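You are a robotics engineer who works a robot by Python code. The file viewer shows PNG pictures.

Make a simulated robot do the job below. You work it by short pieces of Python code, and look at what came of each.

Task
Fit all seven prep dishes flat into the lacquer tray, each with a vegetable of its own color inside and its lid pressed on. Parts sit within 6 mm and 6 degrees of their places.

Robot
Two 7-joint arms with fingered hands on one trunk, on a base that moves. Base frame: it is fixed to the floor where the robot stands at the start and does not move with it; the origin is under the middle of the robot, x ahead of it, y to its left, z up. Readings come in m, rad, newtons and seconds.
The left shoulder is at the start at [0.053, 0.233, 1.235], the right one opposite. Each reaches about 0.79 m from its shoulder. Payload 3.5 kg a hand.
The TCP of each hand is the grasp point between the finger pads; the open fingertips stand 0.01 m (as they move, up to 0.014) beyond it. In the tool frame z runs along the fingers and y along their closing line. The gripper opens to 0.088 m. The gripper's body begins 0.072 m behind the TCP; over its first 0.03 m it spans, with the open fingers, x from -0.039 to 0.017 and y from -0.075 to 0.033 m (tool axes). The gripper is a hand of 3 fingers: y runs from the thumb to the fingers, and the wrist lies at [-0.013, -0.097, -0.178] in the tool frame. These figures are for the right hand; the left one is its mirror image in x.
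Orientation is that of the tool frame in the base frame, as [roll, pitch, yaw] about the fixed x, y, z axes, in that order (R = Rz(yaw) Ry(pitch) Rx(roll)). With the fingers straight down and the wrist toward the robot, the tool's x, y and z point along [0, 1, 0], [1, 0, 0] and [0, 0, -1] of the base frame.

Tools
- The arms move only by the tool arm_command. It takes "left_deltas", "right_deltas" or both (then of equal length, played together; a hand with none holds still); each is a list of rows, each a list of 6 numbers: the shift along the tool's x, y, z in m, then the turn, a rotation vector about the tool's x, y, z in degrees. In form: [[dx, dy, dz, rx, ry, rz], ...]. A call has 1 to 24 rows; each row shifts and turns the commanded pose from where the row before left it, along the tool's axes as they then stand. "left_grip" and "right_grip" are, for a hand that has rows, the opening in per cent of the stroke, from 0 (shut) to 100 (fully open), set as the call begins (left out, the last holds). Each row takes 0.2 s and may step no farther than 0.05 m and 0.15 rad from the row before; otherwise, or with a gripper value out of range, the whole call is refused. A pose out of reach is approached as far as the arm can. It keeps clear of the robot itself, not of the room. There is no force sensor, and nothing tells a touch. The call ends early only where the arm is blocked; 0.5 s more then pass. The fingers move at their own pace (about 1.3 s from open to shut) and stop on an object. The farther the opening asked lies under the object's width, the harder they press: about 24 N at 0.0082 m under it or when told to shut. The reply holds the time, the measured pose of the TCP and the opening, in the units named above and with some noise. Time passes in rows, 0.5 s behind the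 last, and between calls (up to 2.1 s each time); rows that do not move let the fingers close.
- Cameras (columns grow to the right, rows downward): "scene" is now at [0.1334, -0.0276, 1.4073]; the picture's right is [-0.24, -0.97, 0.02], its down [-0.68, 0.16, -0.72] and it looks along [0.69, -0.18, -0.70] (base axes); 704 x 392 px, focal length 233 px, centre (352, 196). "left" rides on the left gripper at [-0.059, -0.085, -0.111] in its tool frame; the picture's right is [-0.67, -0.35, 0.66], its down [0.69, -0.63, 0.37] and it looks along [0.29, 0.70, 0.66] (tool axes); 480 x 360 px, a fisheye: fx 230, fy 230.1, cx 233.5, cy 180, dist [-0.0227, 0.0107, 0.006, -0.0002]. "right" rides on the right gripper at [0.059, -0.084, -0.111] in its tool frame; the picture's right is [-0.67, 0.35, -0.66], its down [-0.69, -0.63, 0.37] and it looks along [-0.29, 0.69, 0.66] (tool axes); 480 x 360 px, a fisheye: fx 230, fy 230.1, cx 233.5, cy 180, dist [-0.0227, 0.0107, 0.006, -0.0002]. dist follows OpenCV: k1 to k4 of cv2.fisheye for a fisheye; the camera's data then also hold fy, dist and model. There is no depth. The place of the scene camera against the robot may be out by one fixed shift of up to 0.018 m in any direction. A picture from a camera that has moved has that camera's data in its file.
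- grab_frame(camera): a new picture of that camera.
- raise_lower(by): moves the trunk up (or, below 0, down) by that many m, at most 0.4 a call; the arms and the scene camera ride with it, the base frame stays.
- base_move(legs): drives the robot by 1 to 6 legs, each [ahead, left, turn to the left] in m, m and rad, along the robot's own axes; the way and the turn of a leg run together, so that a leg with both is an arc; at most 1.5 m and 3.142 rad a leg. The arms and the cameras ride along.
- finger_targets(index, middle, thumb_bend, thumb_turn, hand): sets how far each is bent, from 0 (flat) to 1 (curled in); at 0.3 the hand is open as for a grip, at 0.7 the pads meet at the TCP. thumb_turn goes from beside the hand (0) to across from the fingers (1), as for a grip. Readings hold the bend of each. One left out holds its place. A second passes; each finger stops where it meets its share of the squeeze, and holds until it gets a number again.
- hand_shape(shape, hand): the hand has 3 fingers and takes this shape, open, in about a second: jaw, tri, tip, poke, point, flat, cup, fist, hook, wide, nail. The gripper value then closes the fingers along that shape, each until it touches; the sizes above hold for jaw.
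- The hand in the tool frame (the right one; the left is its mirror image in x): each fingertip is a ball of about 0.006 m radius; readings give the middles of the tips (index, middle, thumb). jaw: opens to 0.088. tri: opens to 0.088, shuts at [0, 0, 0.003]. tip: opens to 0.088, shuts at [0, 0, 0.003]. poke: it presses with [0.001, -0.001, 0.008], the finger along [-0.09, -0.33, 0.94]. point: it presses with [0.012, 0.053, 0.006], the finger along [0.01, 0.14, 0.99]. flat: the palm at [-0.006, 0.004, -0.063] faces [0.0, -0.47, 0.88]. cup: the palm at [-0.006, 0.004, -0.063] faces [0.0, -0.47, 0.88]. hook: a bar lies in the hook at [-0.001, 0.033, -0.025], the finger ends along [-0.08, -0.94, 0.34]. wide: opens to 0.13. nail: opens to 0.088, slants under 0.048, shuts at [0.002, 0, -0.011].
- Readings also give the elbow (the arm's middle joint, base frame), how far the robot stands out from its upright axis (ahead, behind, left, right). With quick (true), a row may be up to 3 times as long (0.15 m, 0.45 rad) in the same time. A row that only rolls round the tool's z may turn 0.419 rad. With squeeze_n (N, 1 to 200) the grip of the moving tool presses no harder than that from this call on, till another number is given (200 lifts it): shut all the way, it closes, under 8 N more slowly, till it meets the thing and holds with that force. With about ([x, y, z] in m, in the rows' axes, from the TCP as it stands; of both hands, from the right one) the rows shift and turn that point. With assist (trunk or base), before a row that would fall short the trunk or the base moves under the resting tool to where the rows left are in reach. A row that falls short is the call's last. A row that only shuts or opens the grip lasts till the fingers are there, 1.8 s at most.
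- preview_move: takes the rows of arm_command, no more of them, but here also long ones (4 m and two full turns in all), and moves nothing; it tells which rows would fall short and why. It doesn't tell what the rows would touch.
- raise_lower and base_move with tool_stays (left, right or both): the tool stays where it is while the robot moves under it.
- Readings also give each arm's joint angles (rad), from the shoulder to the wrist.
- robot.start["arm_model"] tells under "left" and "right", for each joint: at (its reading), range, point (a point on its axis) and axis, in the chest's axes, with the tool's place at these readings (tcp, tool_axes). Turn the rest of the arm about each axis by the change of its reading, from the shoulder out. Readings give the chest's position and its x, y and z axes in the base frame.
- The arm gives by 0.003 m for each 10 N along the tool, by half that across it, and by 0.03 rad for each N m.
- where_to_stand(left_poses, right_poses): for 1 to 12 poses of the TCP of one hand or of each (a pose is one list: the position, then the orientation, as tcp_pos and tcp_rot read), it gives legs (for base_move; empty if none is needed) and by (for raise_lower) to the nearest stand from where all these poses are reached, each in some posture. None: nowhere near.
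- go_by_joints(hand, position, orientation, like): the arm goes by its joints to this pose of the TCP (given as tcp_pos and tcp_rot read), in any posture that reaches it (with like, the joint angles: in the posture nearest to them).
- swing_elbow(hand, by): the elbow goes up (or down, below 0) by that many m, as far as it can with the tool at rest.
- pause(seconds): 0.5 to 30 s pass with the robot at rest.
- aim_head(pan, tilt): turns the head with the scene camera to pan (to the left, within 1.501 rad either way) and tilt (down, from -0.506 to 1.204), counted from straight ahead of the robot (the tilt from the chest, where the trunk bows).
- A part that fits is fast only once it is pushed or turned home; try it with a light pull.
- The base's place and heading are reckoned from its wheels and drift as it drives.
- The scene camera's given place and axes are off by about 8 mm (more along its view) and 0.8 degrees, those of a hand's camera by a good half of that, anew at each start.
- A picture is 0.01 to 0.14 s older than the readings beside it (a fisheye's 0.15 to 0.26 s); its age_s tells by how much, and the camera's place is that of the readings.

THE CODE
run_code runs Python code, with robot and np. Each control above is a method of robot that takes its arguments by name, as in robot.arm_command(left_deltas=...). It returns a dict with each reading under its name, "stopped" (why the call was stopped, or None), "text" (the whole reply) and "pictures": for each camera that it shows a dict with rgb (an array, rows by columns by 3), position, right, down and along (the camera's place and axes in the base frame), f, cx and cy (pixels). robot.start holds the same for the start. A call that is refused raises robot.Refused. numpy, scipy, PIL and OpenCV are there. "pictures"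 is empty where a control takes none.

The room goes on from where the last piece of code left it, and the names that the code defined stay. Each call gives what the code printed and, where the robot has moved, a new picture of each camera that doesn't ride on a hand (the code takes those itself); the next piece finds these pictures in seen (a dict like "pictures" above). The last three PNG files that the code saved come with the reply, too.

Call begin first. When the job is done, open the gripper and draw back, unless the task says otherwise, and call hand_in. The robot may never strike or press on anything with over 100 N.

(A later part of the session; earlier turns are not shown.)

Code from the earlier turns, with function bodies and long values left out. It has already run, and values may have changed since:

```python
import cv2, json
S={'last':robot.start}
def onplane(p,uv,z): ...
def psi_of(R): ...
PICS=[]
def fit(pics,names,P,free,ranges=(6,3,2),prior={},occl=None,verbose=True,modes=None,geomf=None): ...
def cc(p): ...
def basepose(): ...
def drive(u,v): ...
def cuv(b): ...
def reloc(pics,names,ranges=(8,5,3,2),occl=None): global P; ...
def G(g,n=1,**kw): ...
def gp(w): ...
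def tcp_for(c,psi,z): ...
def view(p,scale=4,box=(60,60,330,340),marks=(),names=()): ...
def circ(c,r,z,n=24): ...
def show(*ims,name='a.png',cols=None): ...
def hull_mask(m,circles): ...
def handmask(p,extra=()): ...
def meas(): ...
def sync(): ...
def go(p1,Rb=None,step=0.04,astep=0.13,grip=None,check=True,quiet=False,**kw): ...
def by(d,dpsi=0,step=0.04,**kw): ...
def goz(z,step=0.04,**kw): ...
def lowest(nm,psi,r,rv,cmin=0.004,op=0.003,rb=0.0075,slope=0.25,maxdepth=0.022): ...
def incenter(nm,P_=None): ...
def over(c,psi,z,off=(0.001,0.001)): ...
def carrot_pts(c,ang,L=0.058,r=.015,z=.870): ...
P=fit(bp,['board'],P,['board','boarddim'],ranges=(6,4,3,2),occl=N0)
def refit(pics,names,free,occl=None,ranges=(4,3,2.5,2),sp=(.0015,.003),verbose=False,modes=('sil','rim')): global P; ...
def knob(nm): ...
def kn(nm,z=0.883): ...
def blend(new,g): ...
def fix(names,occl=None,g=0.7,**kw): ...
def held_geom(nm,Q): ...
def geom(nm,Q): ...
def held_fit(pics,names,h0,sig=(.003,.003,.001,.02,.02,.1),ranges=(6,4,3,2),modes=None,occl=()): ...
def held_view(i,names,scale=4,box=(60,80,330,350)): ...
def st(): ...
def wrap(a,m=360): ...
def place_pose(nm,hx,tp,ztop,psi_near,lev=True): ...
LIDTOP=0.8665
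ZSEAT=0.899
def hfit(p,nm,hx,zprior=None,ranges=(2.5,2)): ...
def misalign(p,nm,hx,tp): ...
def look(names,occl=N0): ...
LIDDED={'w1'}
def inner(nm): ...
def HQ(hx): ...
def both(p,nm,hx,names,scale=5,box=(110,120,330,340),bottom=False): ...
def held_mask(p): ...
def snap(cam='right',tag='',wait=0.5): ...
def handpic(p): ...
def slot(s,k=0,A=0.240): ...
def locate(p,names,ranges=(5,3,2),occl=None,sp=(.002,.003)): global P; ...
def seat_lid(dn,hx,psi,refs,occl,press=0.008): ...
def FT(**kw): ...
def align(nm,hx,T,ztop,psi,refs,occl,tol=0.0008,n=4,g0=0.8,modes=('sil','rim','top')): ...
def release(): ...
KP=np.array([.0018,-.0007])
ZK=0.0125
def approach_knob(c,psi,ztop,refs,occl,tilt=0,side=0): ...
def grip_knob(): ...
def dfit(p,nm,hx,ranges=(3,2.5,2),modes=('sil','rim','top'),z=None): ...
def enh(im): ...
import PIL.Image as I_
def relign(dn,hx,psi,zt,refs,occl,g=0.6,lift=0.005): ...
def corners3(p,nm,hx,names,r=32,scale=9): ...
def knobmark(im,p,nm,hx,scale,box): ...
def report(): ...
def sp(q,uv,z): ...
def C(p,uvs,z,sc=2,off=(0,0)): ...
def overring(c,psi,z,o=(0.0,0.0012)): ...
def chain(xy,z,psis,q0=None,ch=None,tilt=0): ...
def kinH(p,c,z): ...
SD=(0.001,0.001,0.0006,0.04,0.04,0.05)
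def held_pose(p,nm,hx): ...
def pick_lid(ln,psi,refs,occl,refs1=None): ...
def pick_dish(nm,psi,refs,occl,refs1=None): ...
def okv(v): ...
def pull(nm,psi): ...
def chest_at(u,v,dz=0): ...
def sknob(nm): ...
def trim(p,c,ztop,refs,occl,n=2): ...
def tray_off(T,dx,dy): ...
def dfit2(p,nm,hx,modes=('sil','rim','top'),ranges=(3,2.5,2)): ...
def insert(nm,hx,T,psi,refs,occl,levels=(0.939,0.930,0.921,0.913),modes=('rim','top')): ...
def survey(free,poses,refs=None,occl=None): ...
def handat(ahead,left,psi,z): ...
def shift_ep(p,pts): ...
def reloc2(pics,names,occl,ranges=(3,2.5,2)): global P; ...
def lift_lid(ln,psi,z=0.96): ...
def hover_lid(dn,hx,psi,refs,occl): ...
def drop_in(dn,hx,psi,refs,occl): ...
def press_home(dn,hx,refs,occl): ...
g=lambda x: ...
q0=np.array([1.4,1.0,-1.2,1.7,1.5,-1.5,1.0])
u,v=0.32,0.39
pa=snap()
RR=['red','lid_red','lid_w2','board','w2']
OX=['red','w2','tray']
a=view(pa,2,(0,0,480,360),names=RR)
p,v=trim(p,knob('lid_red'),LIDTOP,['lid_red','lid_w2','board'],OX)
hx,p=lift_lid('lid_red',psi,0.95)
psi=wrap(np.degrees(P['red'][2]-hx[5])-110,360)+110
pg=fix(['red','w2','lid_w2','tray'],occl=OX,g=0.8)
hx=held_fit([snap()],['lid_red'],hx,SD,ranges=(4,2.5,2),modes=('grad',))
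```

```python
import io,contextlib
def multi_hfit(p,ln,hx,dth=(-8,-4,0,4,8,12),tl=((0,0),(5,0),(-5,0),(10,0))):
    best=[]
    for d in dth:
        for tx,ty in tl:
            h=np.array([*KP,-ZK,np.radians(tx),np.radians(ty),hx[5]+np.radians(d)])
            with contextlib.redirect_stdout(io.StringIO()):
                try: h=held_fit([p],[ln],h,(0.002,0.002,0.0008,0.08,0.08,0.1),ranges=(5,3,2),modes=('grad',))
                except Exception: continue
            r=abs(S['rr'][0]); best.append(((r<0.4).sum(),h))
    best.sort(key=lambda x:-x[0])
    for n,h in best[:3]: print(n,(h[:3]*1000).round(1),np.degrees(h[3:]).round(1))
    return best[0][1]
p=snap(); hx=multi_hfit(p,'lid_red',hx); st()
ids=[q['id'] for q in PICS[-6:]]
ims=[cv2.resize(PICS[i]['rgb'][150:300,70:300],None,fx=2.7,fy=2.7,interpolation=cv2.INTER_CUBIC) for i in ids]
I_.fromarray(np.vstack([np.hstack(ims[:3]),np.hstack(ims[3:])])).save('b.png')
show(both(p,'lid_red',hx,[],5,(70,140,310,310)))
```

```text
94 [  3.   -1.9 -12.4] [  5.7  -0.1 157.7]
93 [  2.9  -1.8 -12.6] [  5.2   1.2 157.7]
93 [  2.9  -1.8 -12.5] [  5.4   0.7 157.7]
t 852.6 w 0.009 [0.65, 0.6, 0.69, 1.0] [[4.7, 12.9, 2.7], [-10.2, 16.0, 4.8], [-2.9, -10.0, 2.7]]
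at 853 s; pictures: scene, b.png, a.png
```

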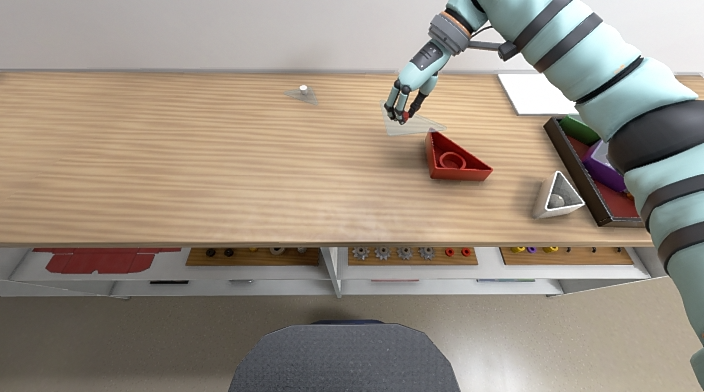

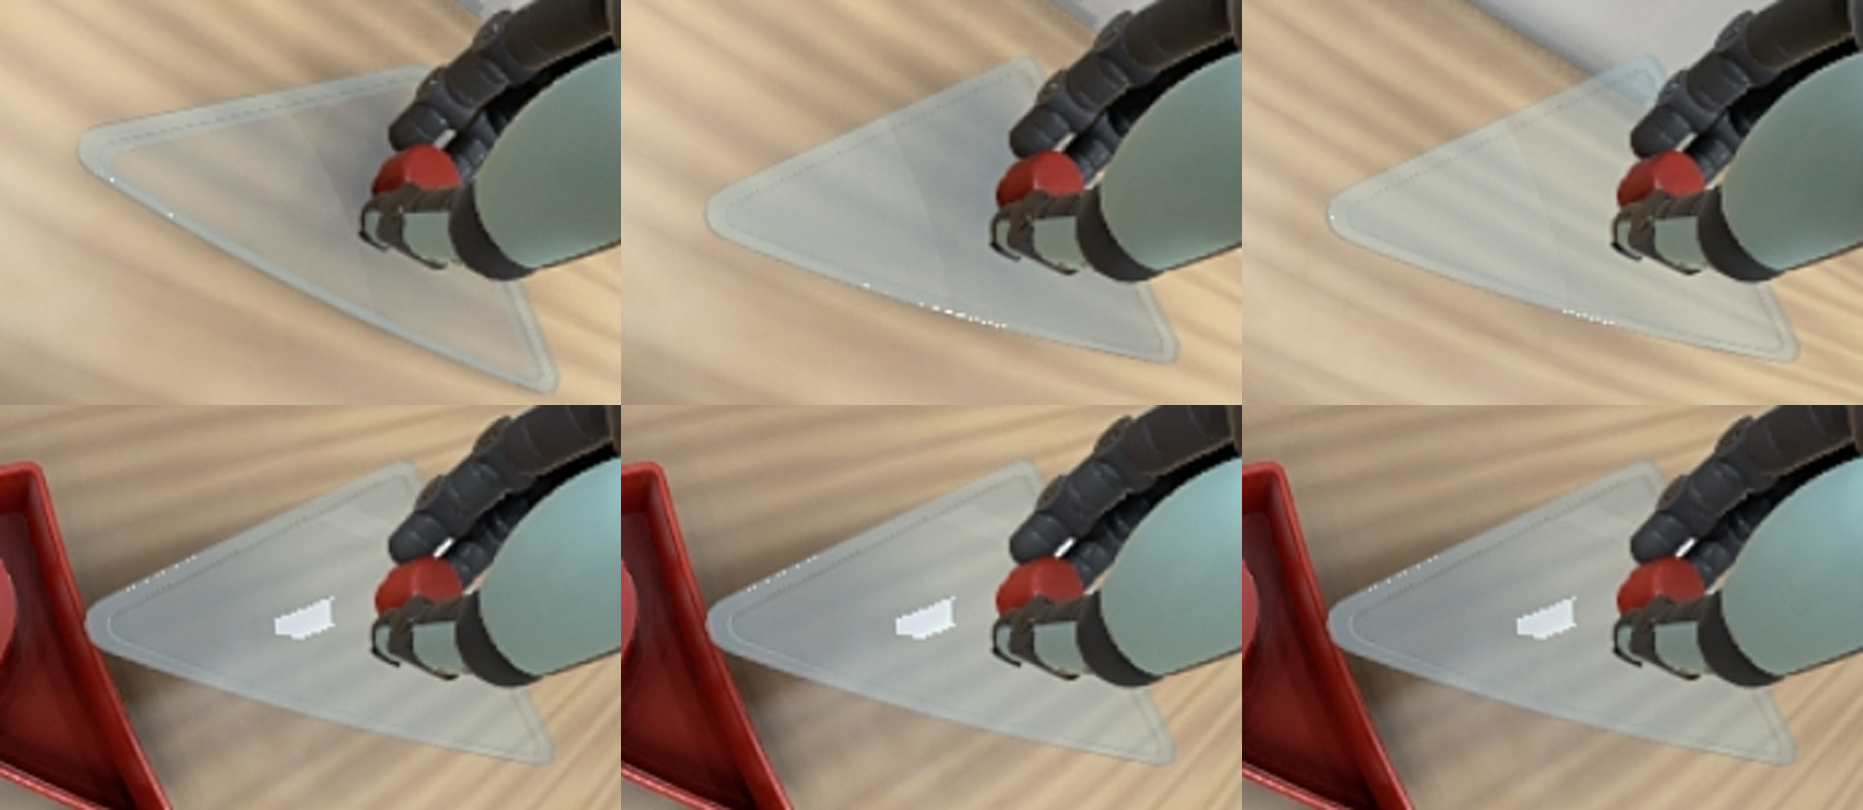

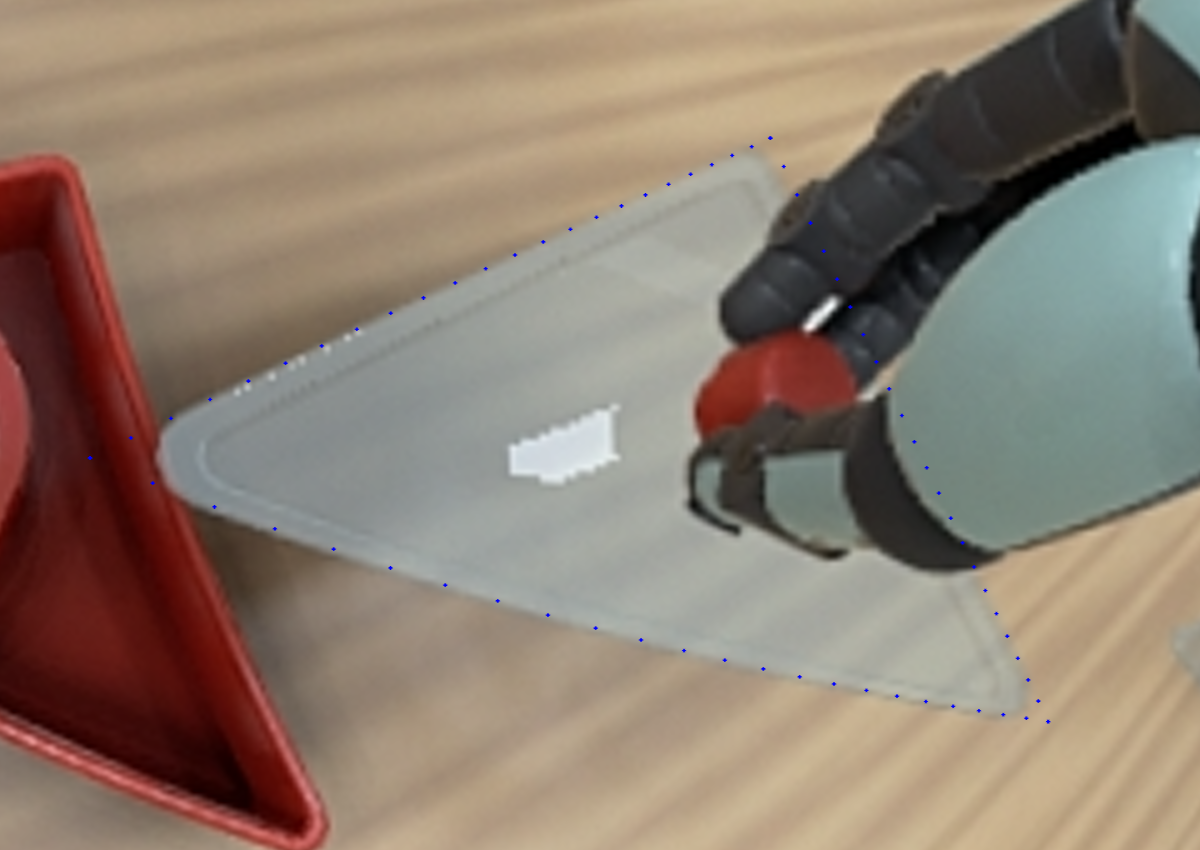

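```python
hx=np.array([0.0029,-0.0018,-0.0125,np.radians(5.4),np.radians(0.7),np.radians(157.7)])
refit([pg,pa],RR+['tray'],['red'],occl=OX,modes=('sil','rim','grad'))
psi=wrap(np.degrees(P['red'][2]-hx[5])-110,360)+110; print(psi)
SD0=SD
def held_fit_c(p,ln,hx,ranges=(2,1.5)):
    Q=HQ(hx); Q=fit([handpic(p)],[ln],Q,['held'],ranges=ranges,occl=[],verbose=False,prior={'held':(np.array(hx,float),np.array([.001,.001,.0006,.03,.03,.1]))},modes=('grad',))
    h=Q['held']; print('held xyz',(h[:3]*1000).round(1),'tilt',np.degrees(h[3:5]).round(2),'theta %.2f'%np.degrees(h[5]),'n',len(S['rr'][0]),'med %.2f'%np.median(abs(S['rr'][0]))); return h
go(*place_pose('lid_red',hx,P['red']+[0.06,0.085,0],0.94,psi),step=0.012,quiet=True); hx=held_fit_c(snap(),'lid_red',hx,(3,2))
RD=['red','w2','lid_w2','tray']
p=hover_lid('red',hx,psi,RD,OX); h_=held_fit_c(p,'lid_red',hx)
I_.fromarray(corners3(p,'lid_red',hx,['red'])).save('b.png'); show(both(p,'lid_red',hx,RD,5,(70,140,310,310)))
```

```text
red [ 0.6934  0.1465 -1.774 ] moved [-0.1  0.5] -0.1 deg sd [0.4 0.6 3.4]
n [238, 368] med [0.38, 0.35]
100.65566785960641
held xyz [  3.   -1.9 -12.5] tilt [5.62 0.76] theta 157.72 n 100 med 0.11
vis [0.6881 0.151  0.9291] psi 100.50 corr [0.1 1.  0.5] [-0.01 -0.02 -0.05] vs est [ 1.4  2.3 -0.8] n 56 med 0.32
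  part vs target: dxy mm [0.9 2.5] top z 0.9169 dth -0.18 tilt [-0.1 -0. ]
vis [0.6877 0.1479 0.9167] psi 100.61 corr [-1.1  0.5  0.2] [-0.02  0.01 -0.06] vs est [ 0.5 -0.5 -0. ] n 87 med 0.20
held xyz [  2.9  -1.8 -12.7] tilt [5.81 0.27] theta 157.87 sd [0.27 0.23 0.58] [0.77 2.17 0.27] n [100] med [0.12]
  part vs target: dxy mm [ 0.5 -0.5] top z 0.9045 dth -0.07 tilt [ 0.1 -0. ]
vis [0.6876 0.1481 0.9165] psi 100.66 corr [ 0.1 -0.2  0. ] [-0.04 -0.01 -0.04] vs est [ 0.4 -0.3 -0.2] n 82 med 0.23
held xyz [  2.8  -1.8 -12.7] tilt [6.02 0.26] theta 157.83 sd [0.27 0.24 0.58] [0.74 2.17 0.27] n [100] med [0.15]
  part vs target: dxy mm [ 0.4 -0.4] top z 0.9043 dth -0.02 tilt [-0.  0.]
held xyz [  2.8  -1.8 -12.7] tilt [5.95 0.5 ] theta 157.85 n 100 med 0.15
at 860 s; pictures: scene, b.png, a.png
```

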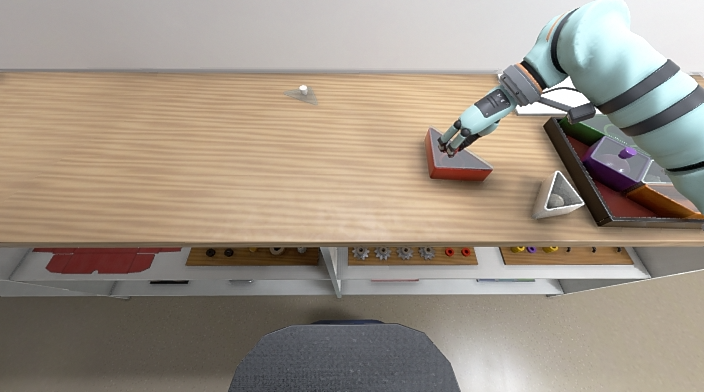

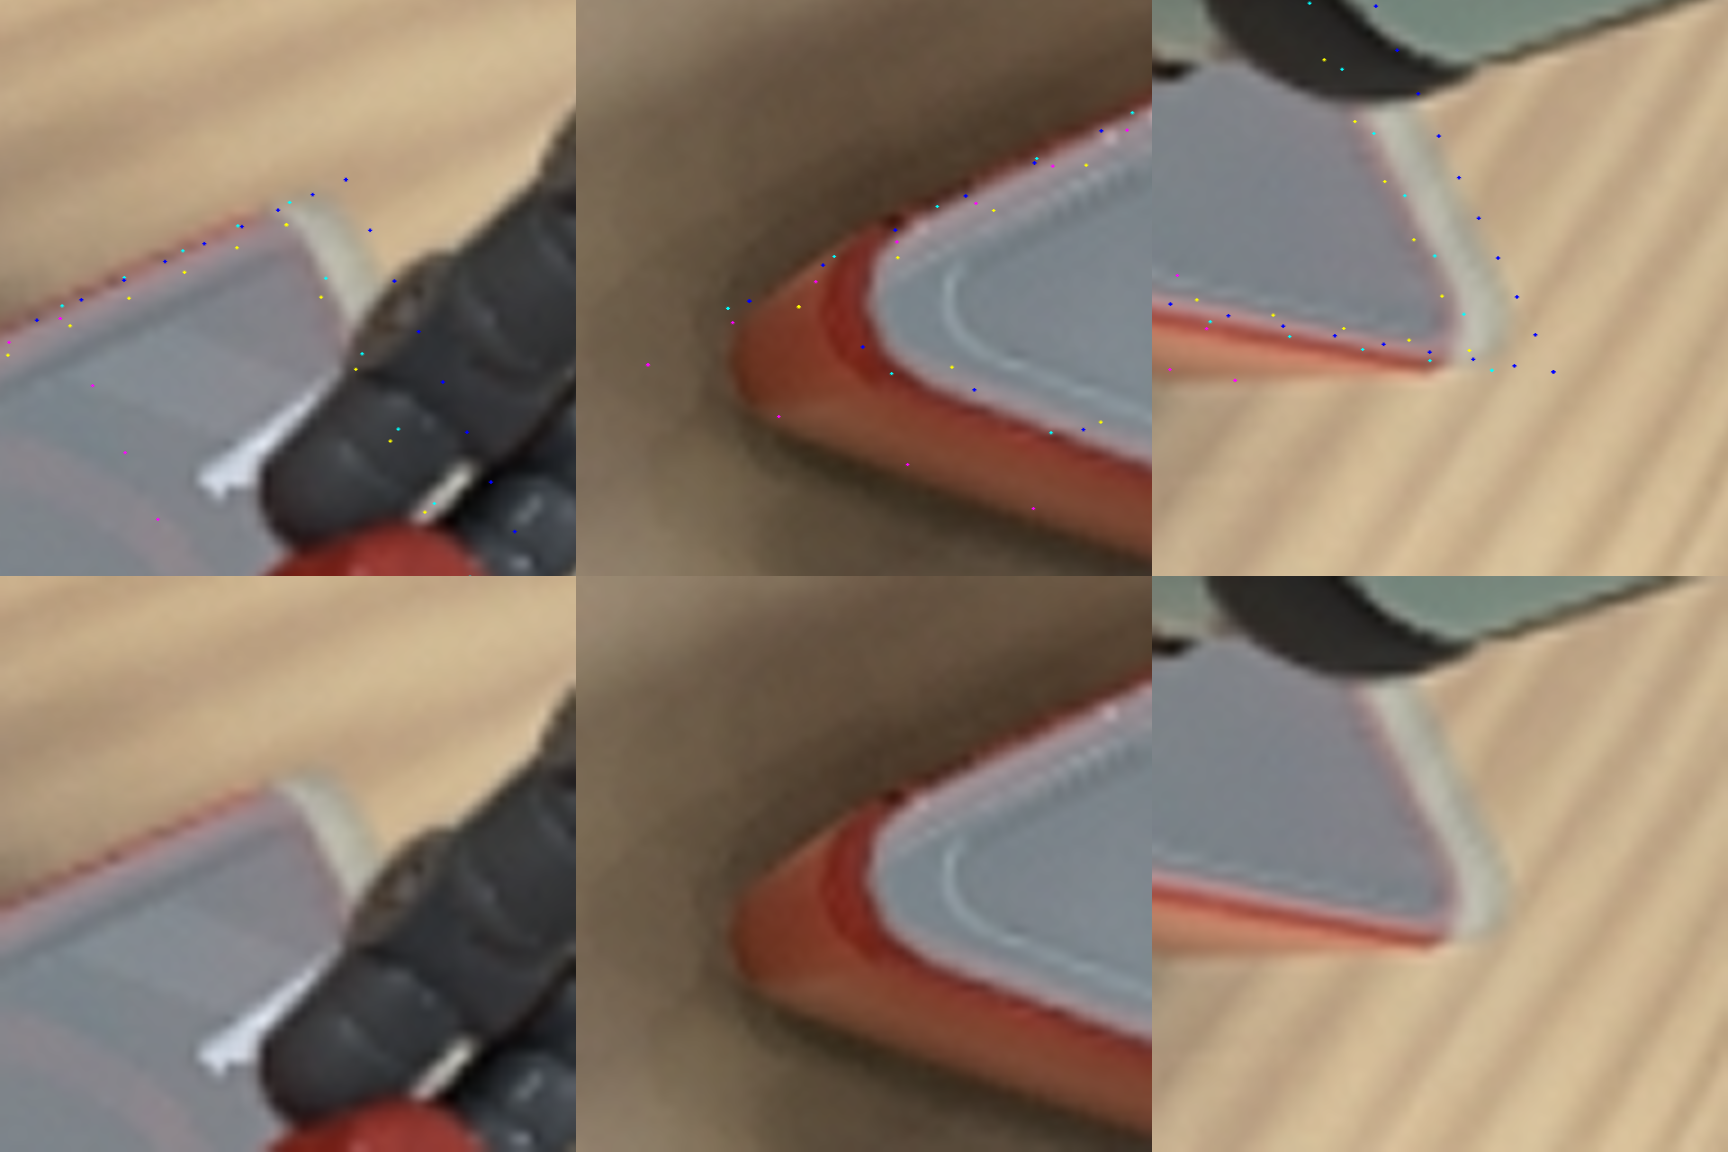

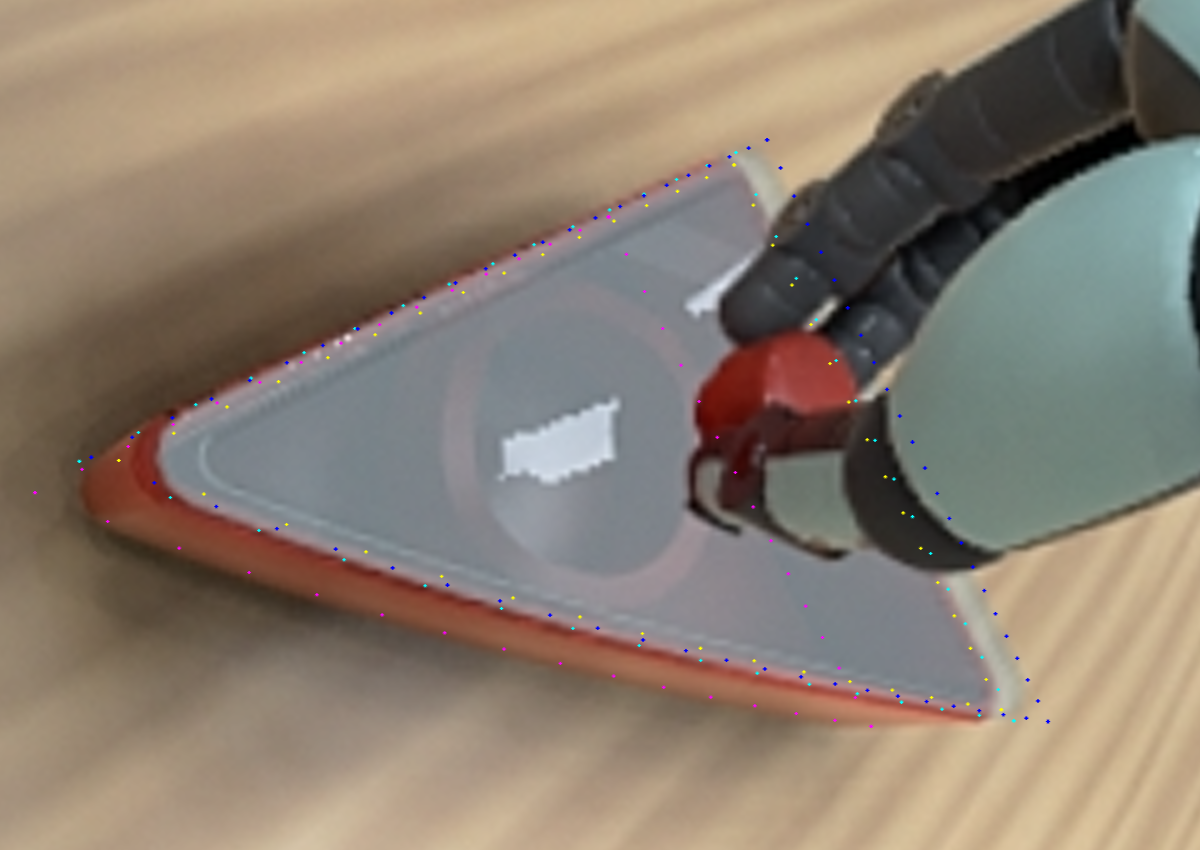

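```python
by([0,0,0.003],step=0.003,quiet=True); by([-0.00073,-0.0016,0],quiet=True); by([0,0,-0.004],step=0.002,quiet=True)
p=look(RD,OX); h_=held_fit_c(p,'lid_red',hx); misalign(p,'lid_red',hx,P['red'])
I_.fromarray(corners3(p,'lid_red',hx,['red'])).save('a.png')
```

```text
vis [0.6874 0.1478 0.9159] psi 100.57 corr [ 2.1 -0.1  0.2] [-0.05 -0.04 -0.09] vs est [0.8 1.1 0.3] n 82 med 0.29
   cmd z 0.9156  give 0.3 mm
held xyz [  2.9  -1.7 -12.7] tilt [5.93 0.52] theta 158.01 n 100 med 0.12
  part vs target: dxy mm [ 0.2 -0.7] top z 0.9036 dth -0.10 tilt [0.1 0. ]
at 863 s; pictures: scene, a.png
```

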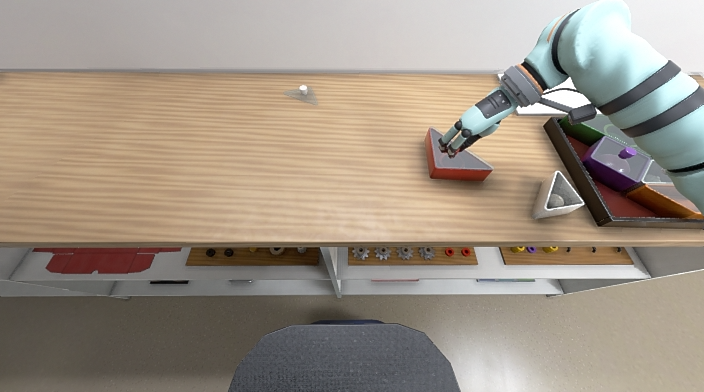

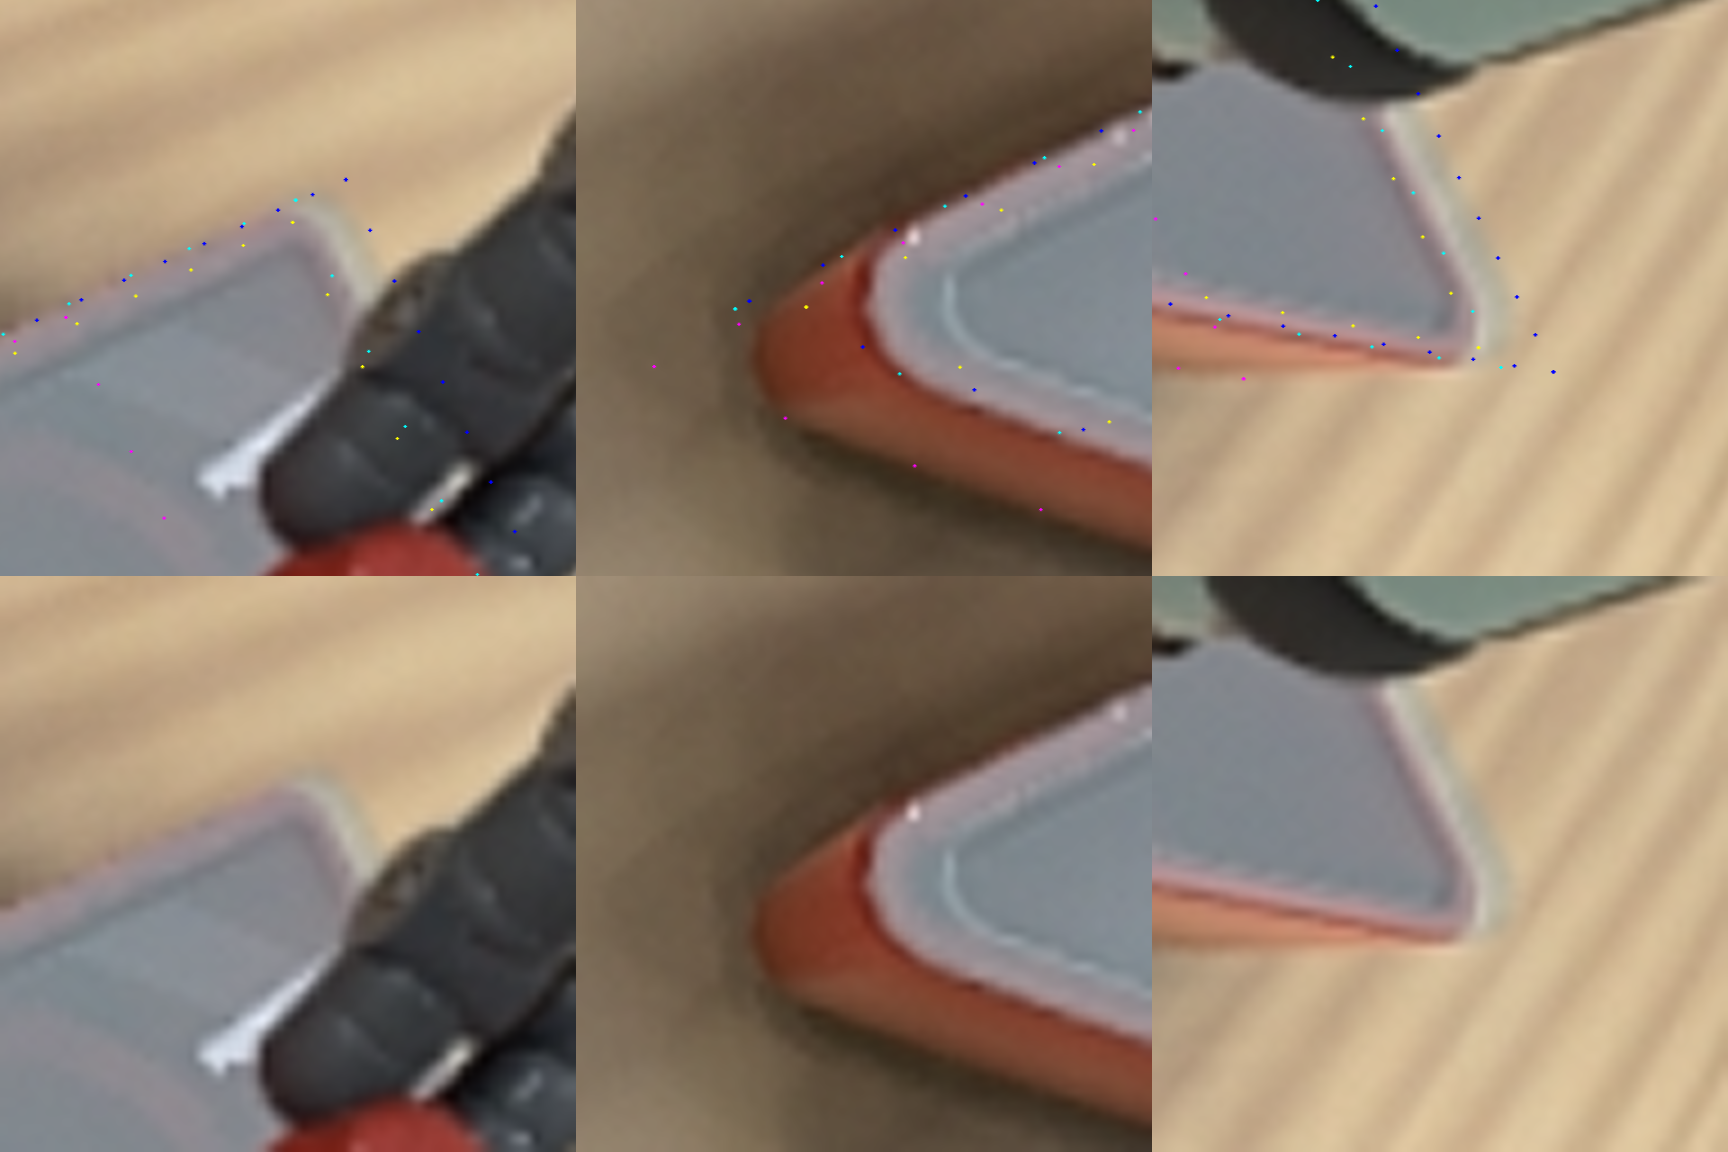

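```python
by([0,0,-0.003],step=0.0015,quiet=True); LIDDED.add('red'); q1=look(RD,OX)
by([0,0,-0.003],step=0.0015,quiet=True); q2=look(RD,OX); st()
a=[corners3(q,'lid_red',hx,['red'],scale=8) for q in (q1,q2)]
I_.fromarray(np.vstack([x[x.shape[0]//2:] for x in a])).save('a.png'); print(q1['tcp'][0],q2['tcp'][0],S['est'][0])
```

```text
vis [0.6875 0.1476 0.9153] psi 100.66 corr [1.3 1.  0.8] [-0.02 -0.04 -0.06] vs est [0.8 0.9 2.7] n 71 med 0.22
   cmd z 0.9126  give 2.7 mm
vis [0.6873 0.1476 0.915 ] psi 100.53 corr [1.  1.6 1. ] [-0.01 -0.04 -0.06] vs est [0.7 0.9 5.4] n 70 med 0.21
   cmd z 0.9096  give 5.4 mm
t 864.9 w 0.0086 [0.65, 0.6, 0.69, 1.0] [[4.4, 12.2, 3.4], [-10.2, 16.0, 4.8], [-3.1, -10.2, 2.7]]
[0.6856 0.1455 0.9136] [0.6844 0.1465 0.9123] [0.6866 0.1467 0.9096]
at 865 s; pictures: scene, a.png
```

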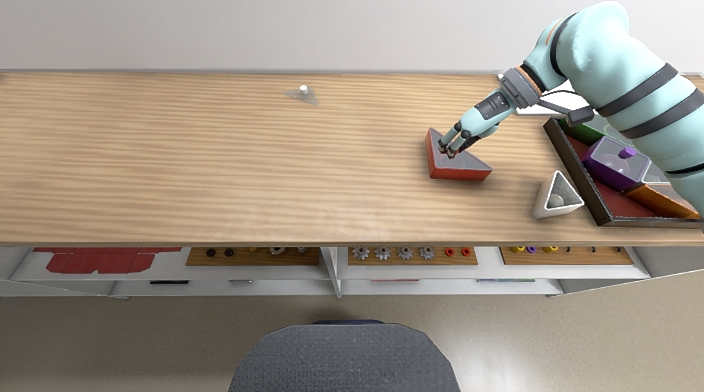

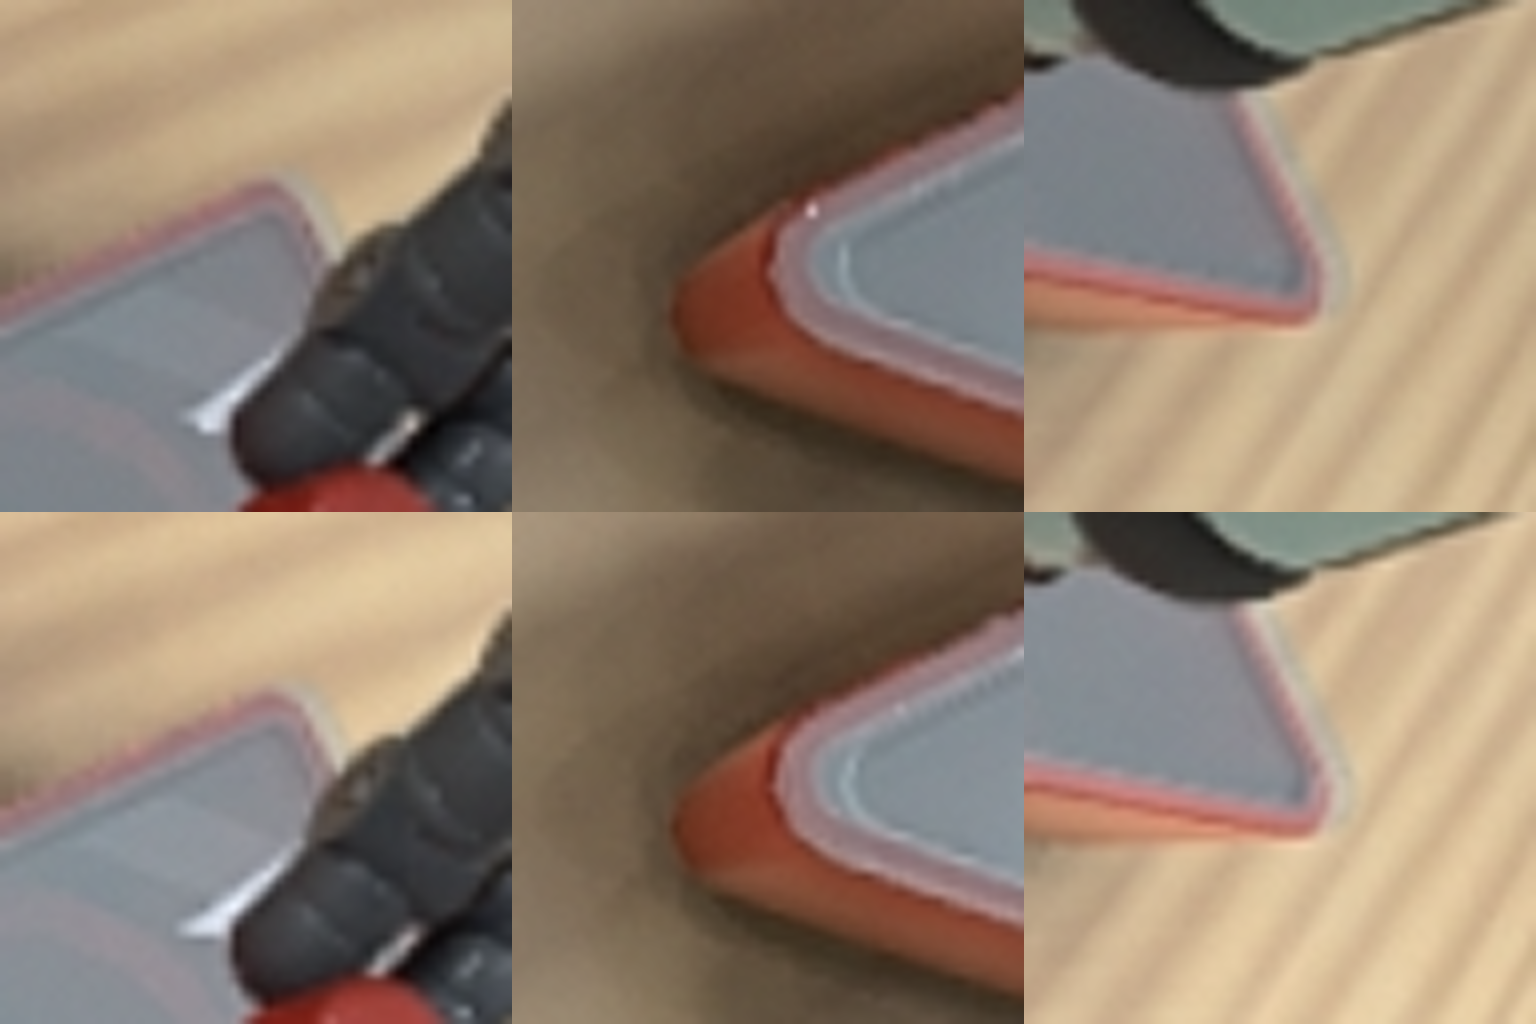

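```python
by([0,0,-0.003],step=0.0015,quiet=True); q2=look(RD,OX)
by([0,0,-0.004],step=0.002,quiet=True); q3=look(RD,OX); st(); print(q2['tcp'][0],q3['tcp'][0],S['est'][0])
by([0,0,0.0095],step=0.003,quiet=True); q4=look(RD,OX)
a=[corners3(q,'lid_red',hx,['red'],scale=8) for q in (q2,q3,q4)]
I_.fromarray(np.vstack([x[x.shape[0]//2:] for x in a])).save('a.png')
```

```text
vis [0.6871 0.148  0.9125] psi 100.43 corr [1.5 1.  0.8] [-0.02 -0.04 -0.09] vs est [0.4 1.4 5.9] n 72 med 0.19
   cmd z 0.9066  give 5.9 mm
vis [0.6864 0.147  0.9121] psi 100.51 corr [1.3 1.  0.6] [-0.01 -0.01 -0.15] vs est [-0.3  0.4  9.5] n 71 med 0.31
   cmd z 0.9026  give 9.5 mm
t 867.4 w 0.0093 [0.63, 0.59, 0.69, 1.0] [[4.4, 13.6, 3.3], [-10.2, 17.2, 5.1], [-5.8, -8.9, 3.6]]
[0.6847 0.1469 0.9123] [0.684  0.1469 0.9111] [0.6866 0.1467 0.9026]
vis [0.6863 0.1461 0.9145] psi 100.54 corr [-0.1  0.9  0.2] [ 0.01  0.02 -0.12] vs est [-0.3 -0.6  2.4] n 83 med 0.18
   cmd z 0.9121  give 2.4 mm
at 869 s; pictures: scene, a.png
```

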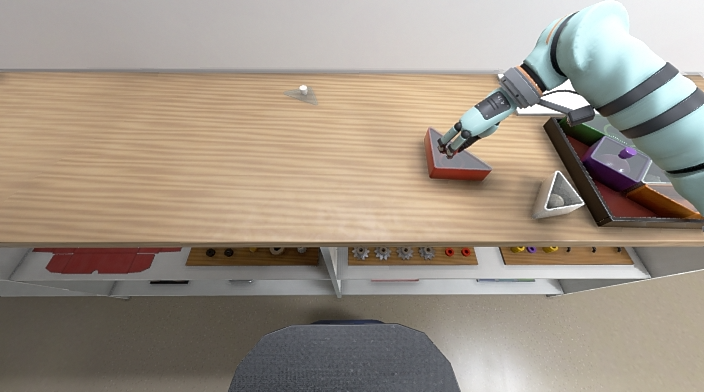

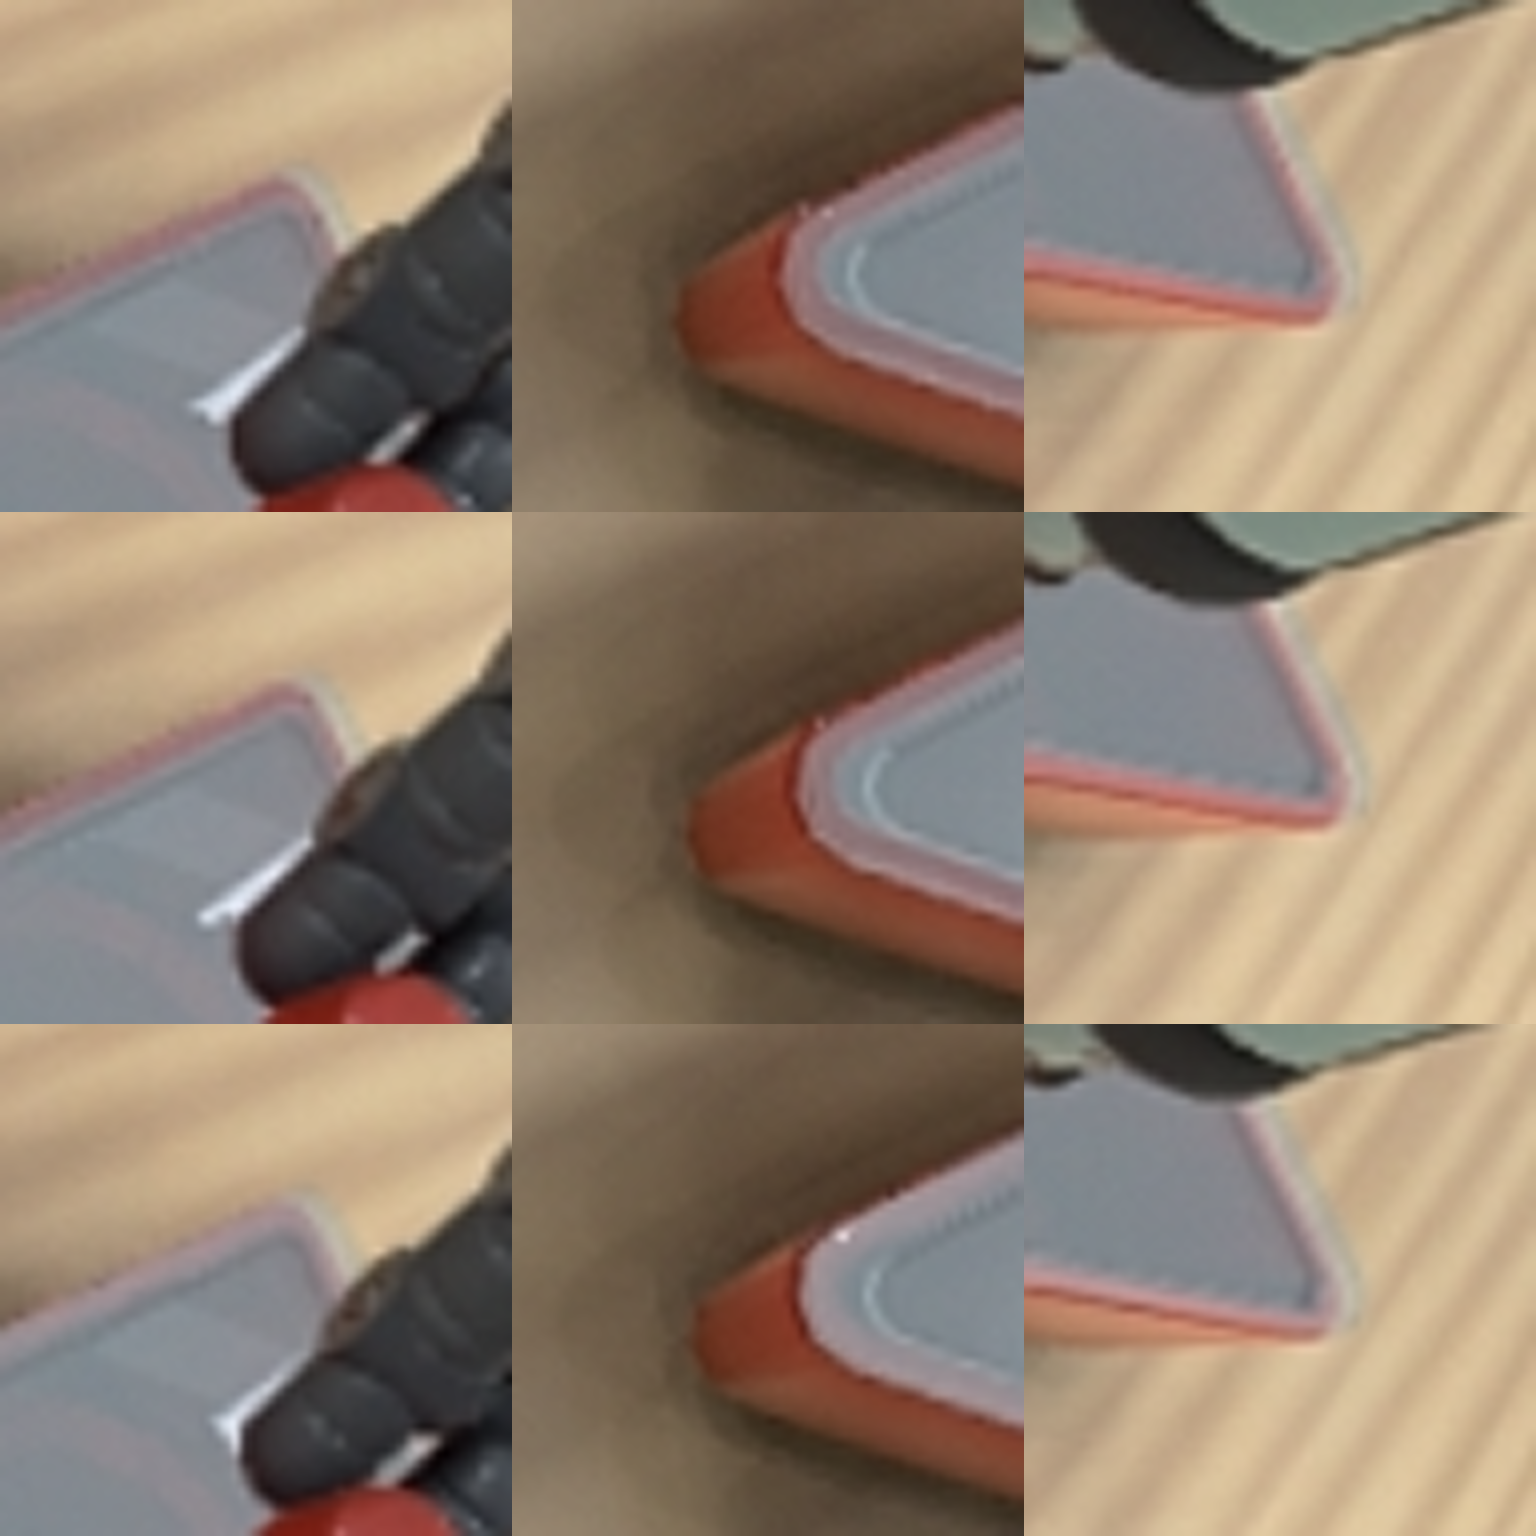

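```python
release(); goz(0.97,quiet=True); p=fix(RD,occl=OX,g=0.6)
refit([p],RD,['red'],occl=OX,modes=('sil','rim','grad')); a=view(p,3,(40,100,340,340),names=['red'])
psi=110
p,v=pick_dish('red',psi,RD,OX); p,v=trim(p,knob('red'),ZSEAT,RD,OX)
show(a,view(p,3,(40,100,340,340),marks=[circ(knob('red'),.009,ZSEAT+.017)],names=['red']))
```

```text
t 870.3 w 0.0245 [0.59, 0.61, 0.57, 1.0] [[5.5, 16.9, 3.6], [-9.6, 14.7, 3.8], [-5.9, -20.4, 1.8]]
t 871.2 w 0.0337 [0.55, 0.55, 0.53, 1.0] [[4.7, 22.5, 4.1], [-10.0, 23.0, 2.8], [-6.1, -24.6, 1.7]]
vis [0.6859 0.1431 0.9736] psi 100.56 corr [-1.4 -1.2  0.9] [-0.02  0.02 -0.04] vs est [-0.8 -3.5  3.6] n 75 med 0.41
red [ 0.6938  0.1482 -1.7607] moved [0.5 1.7] 0.8 deg sd [1.4 1.3 5.7]
n [75] med [0.19]
go [0.6888 0.1543 0.97  ] psi 110.0 read-err [ 1.1  1.5 -0.6] [-0.09 -0.01 -0.03] w 0.0366 elb 1.07
vis [0.6889 0.1541 0.9714] psi 109.88 corr [-2.2 -1.8  2.3] [ 0.03 -0.03  0.  ] vs est [ 0.1 -0.2  1.4] n 126 med 0.14
red [ 0.6962  0.1505 -1.761 ] moved [2.4 2.3] -0.0 deg sd [1.1 1.2 5.1]
n [125] med [0.1]
vis [0.6928 0.1559 0.9413] psi 110.42 corr [1.1 0.1 2.7] [ 0.12 -0.12  0.03] vs est [ 0.4  1.8 -0.2] n 76 med 0.09
vis [0.6931 0.1524 0.9258] psi 109.90 corr [ 0.3 -1.1 -0.2] [-0.03 -0.   -0.03] vs est [ 0.8 -1.7 -2.7] n 48 med 0.05
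vis [0.6911 0.1528 0.9098] psi 109.91 corr [ 0.2 -1.1 -0.2] [-0.02 -0.   -0.01] vs est [-1.2 -1.2 -1.7] n 45 med 0.05
knob in H [  2.5  -2.4 -10.8]
knob in H [  2.5  -2.4 -10.8]
vis [0.6926 0.1543 0.9115] psi 109.88 corr [ 0.9 -1.7 -0.4] [-0.04 -0.02 -0.01] vs est [-0.6 -0.5 -1.1] n 47 med 0.04
knob in H [  1.6  -0.5 -12.5]
at 880 s; pictures: scene, a.png
```

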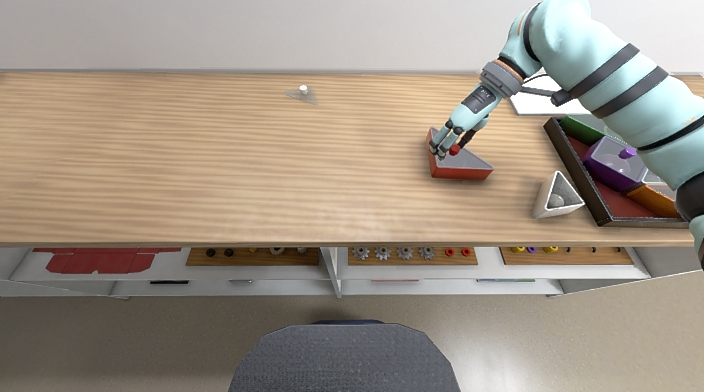

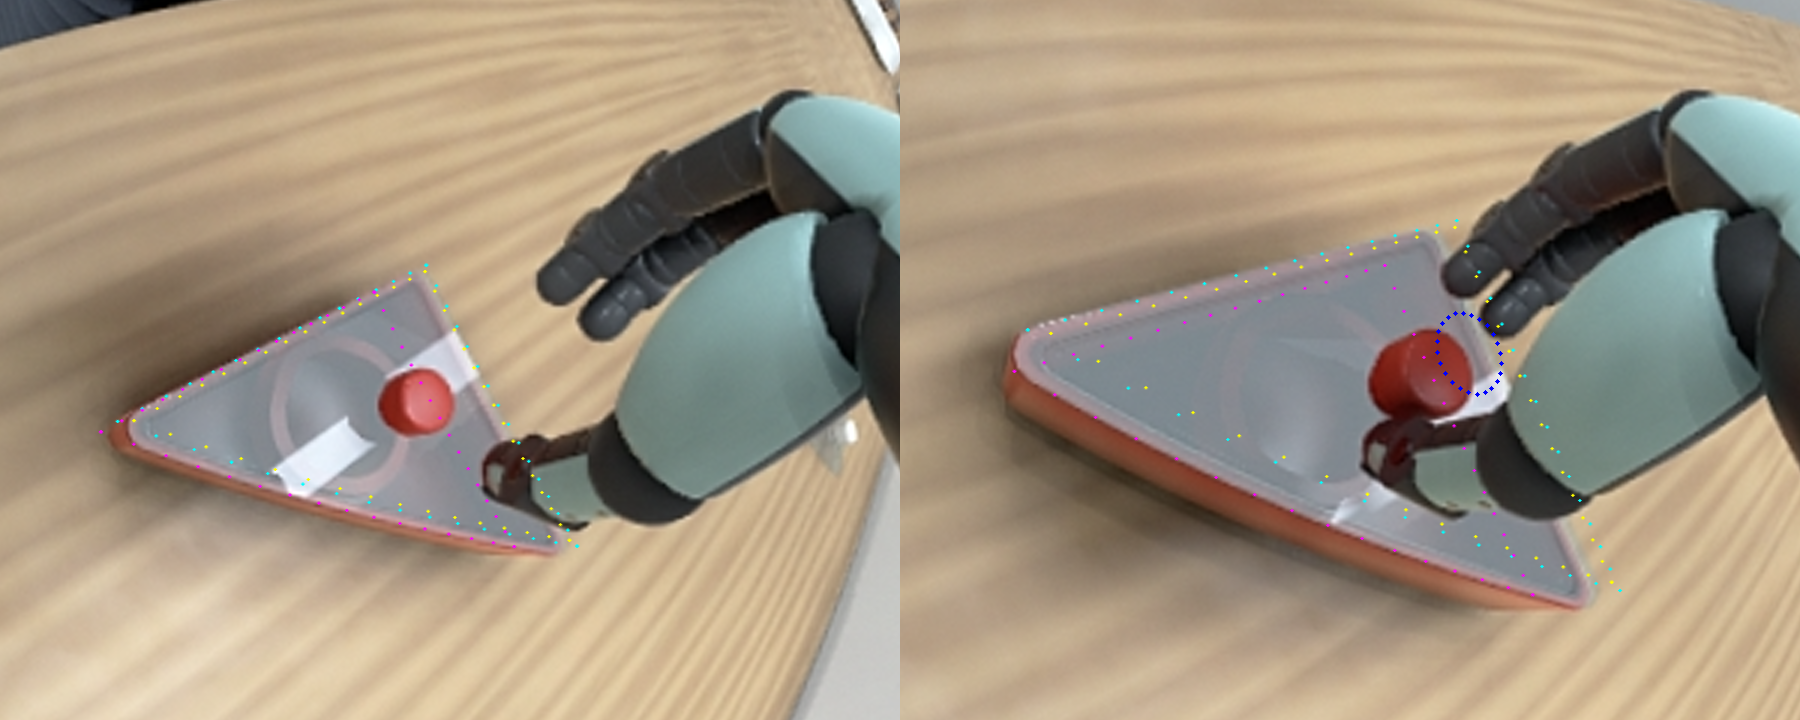

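```python
pk=p; P.pop('im%d'%pk['id'],None); sync()
k=np.ravel(onplane(cc(pk),(219,223.3),ZSEAT+.017))[:2]; print(k,knob('red'))
by([0,0,0.02],step=0.006,quiet=True); p2=snap()
P['red']=np.array([0.6934,0.1465,-1.774]); P['red'][:2]+=k-knob('red'); print(P['red'])
P['lid_red']=P['red'].copy(); P['lid_red_z']=np.array([0.035])
for q in PICS[-8:]: P.pop('im%d'%q['id'],None)
qs=[PICS[-8],PICS[-7],PICS[-6],pk,p2]; print([(q['id'],q['tcp'][0].round(3).tolist()) for q in qs])
refit(qs,['lid_red','lid_w2'],['lid_red'],occl=[],ranges=(3,2.5,2),modes=('grad',)); P['red']=P['lid_red'].copy()
show(*[view(q,3,(40,100,340,340),marks=[circ(knob('red'),.009,ZSEAT+.017)],names=['red']) for q in (qs[1],p2)])
```

```text
[0.6902 0.1477] [0.6925 0.156 ]
[ 0.6939  0.1421 -1.774 ]
[(343, [0.685, 0.145, 0.913]), (344, [0.687, 0.143, 0.972]), (345, [0.689, 0.155, 0.969]), (349, [0.691, 0.155, 0.913]), (350, [0.692, 0.156, 0.933])]
lid_red [ 0.6932  0.1416 -1.7616] moved [-0.7 -0.5] 0.7 deg sd [0.6 0.6 1.7]
n [95, 123, 187, 106, 132] med [0.16, 0.13, 0.13, 0.06, 0.08]
at 882 s; pictures: scene, a.png
```

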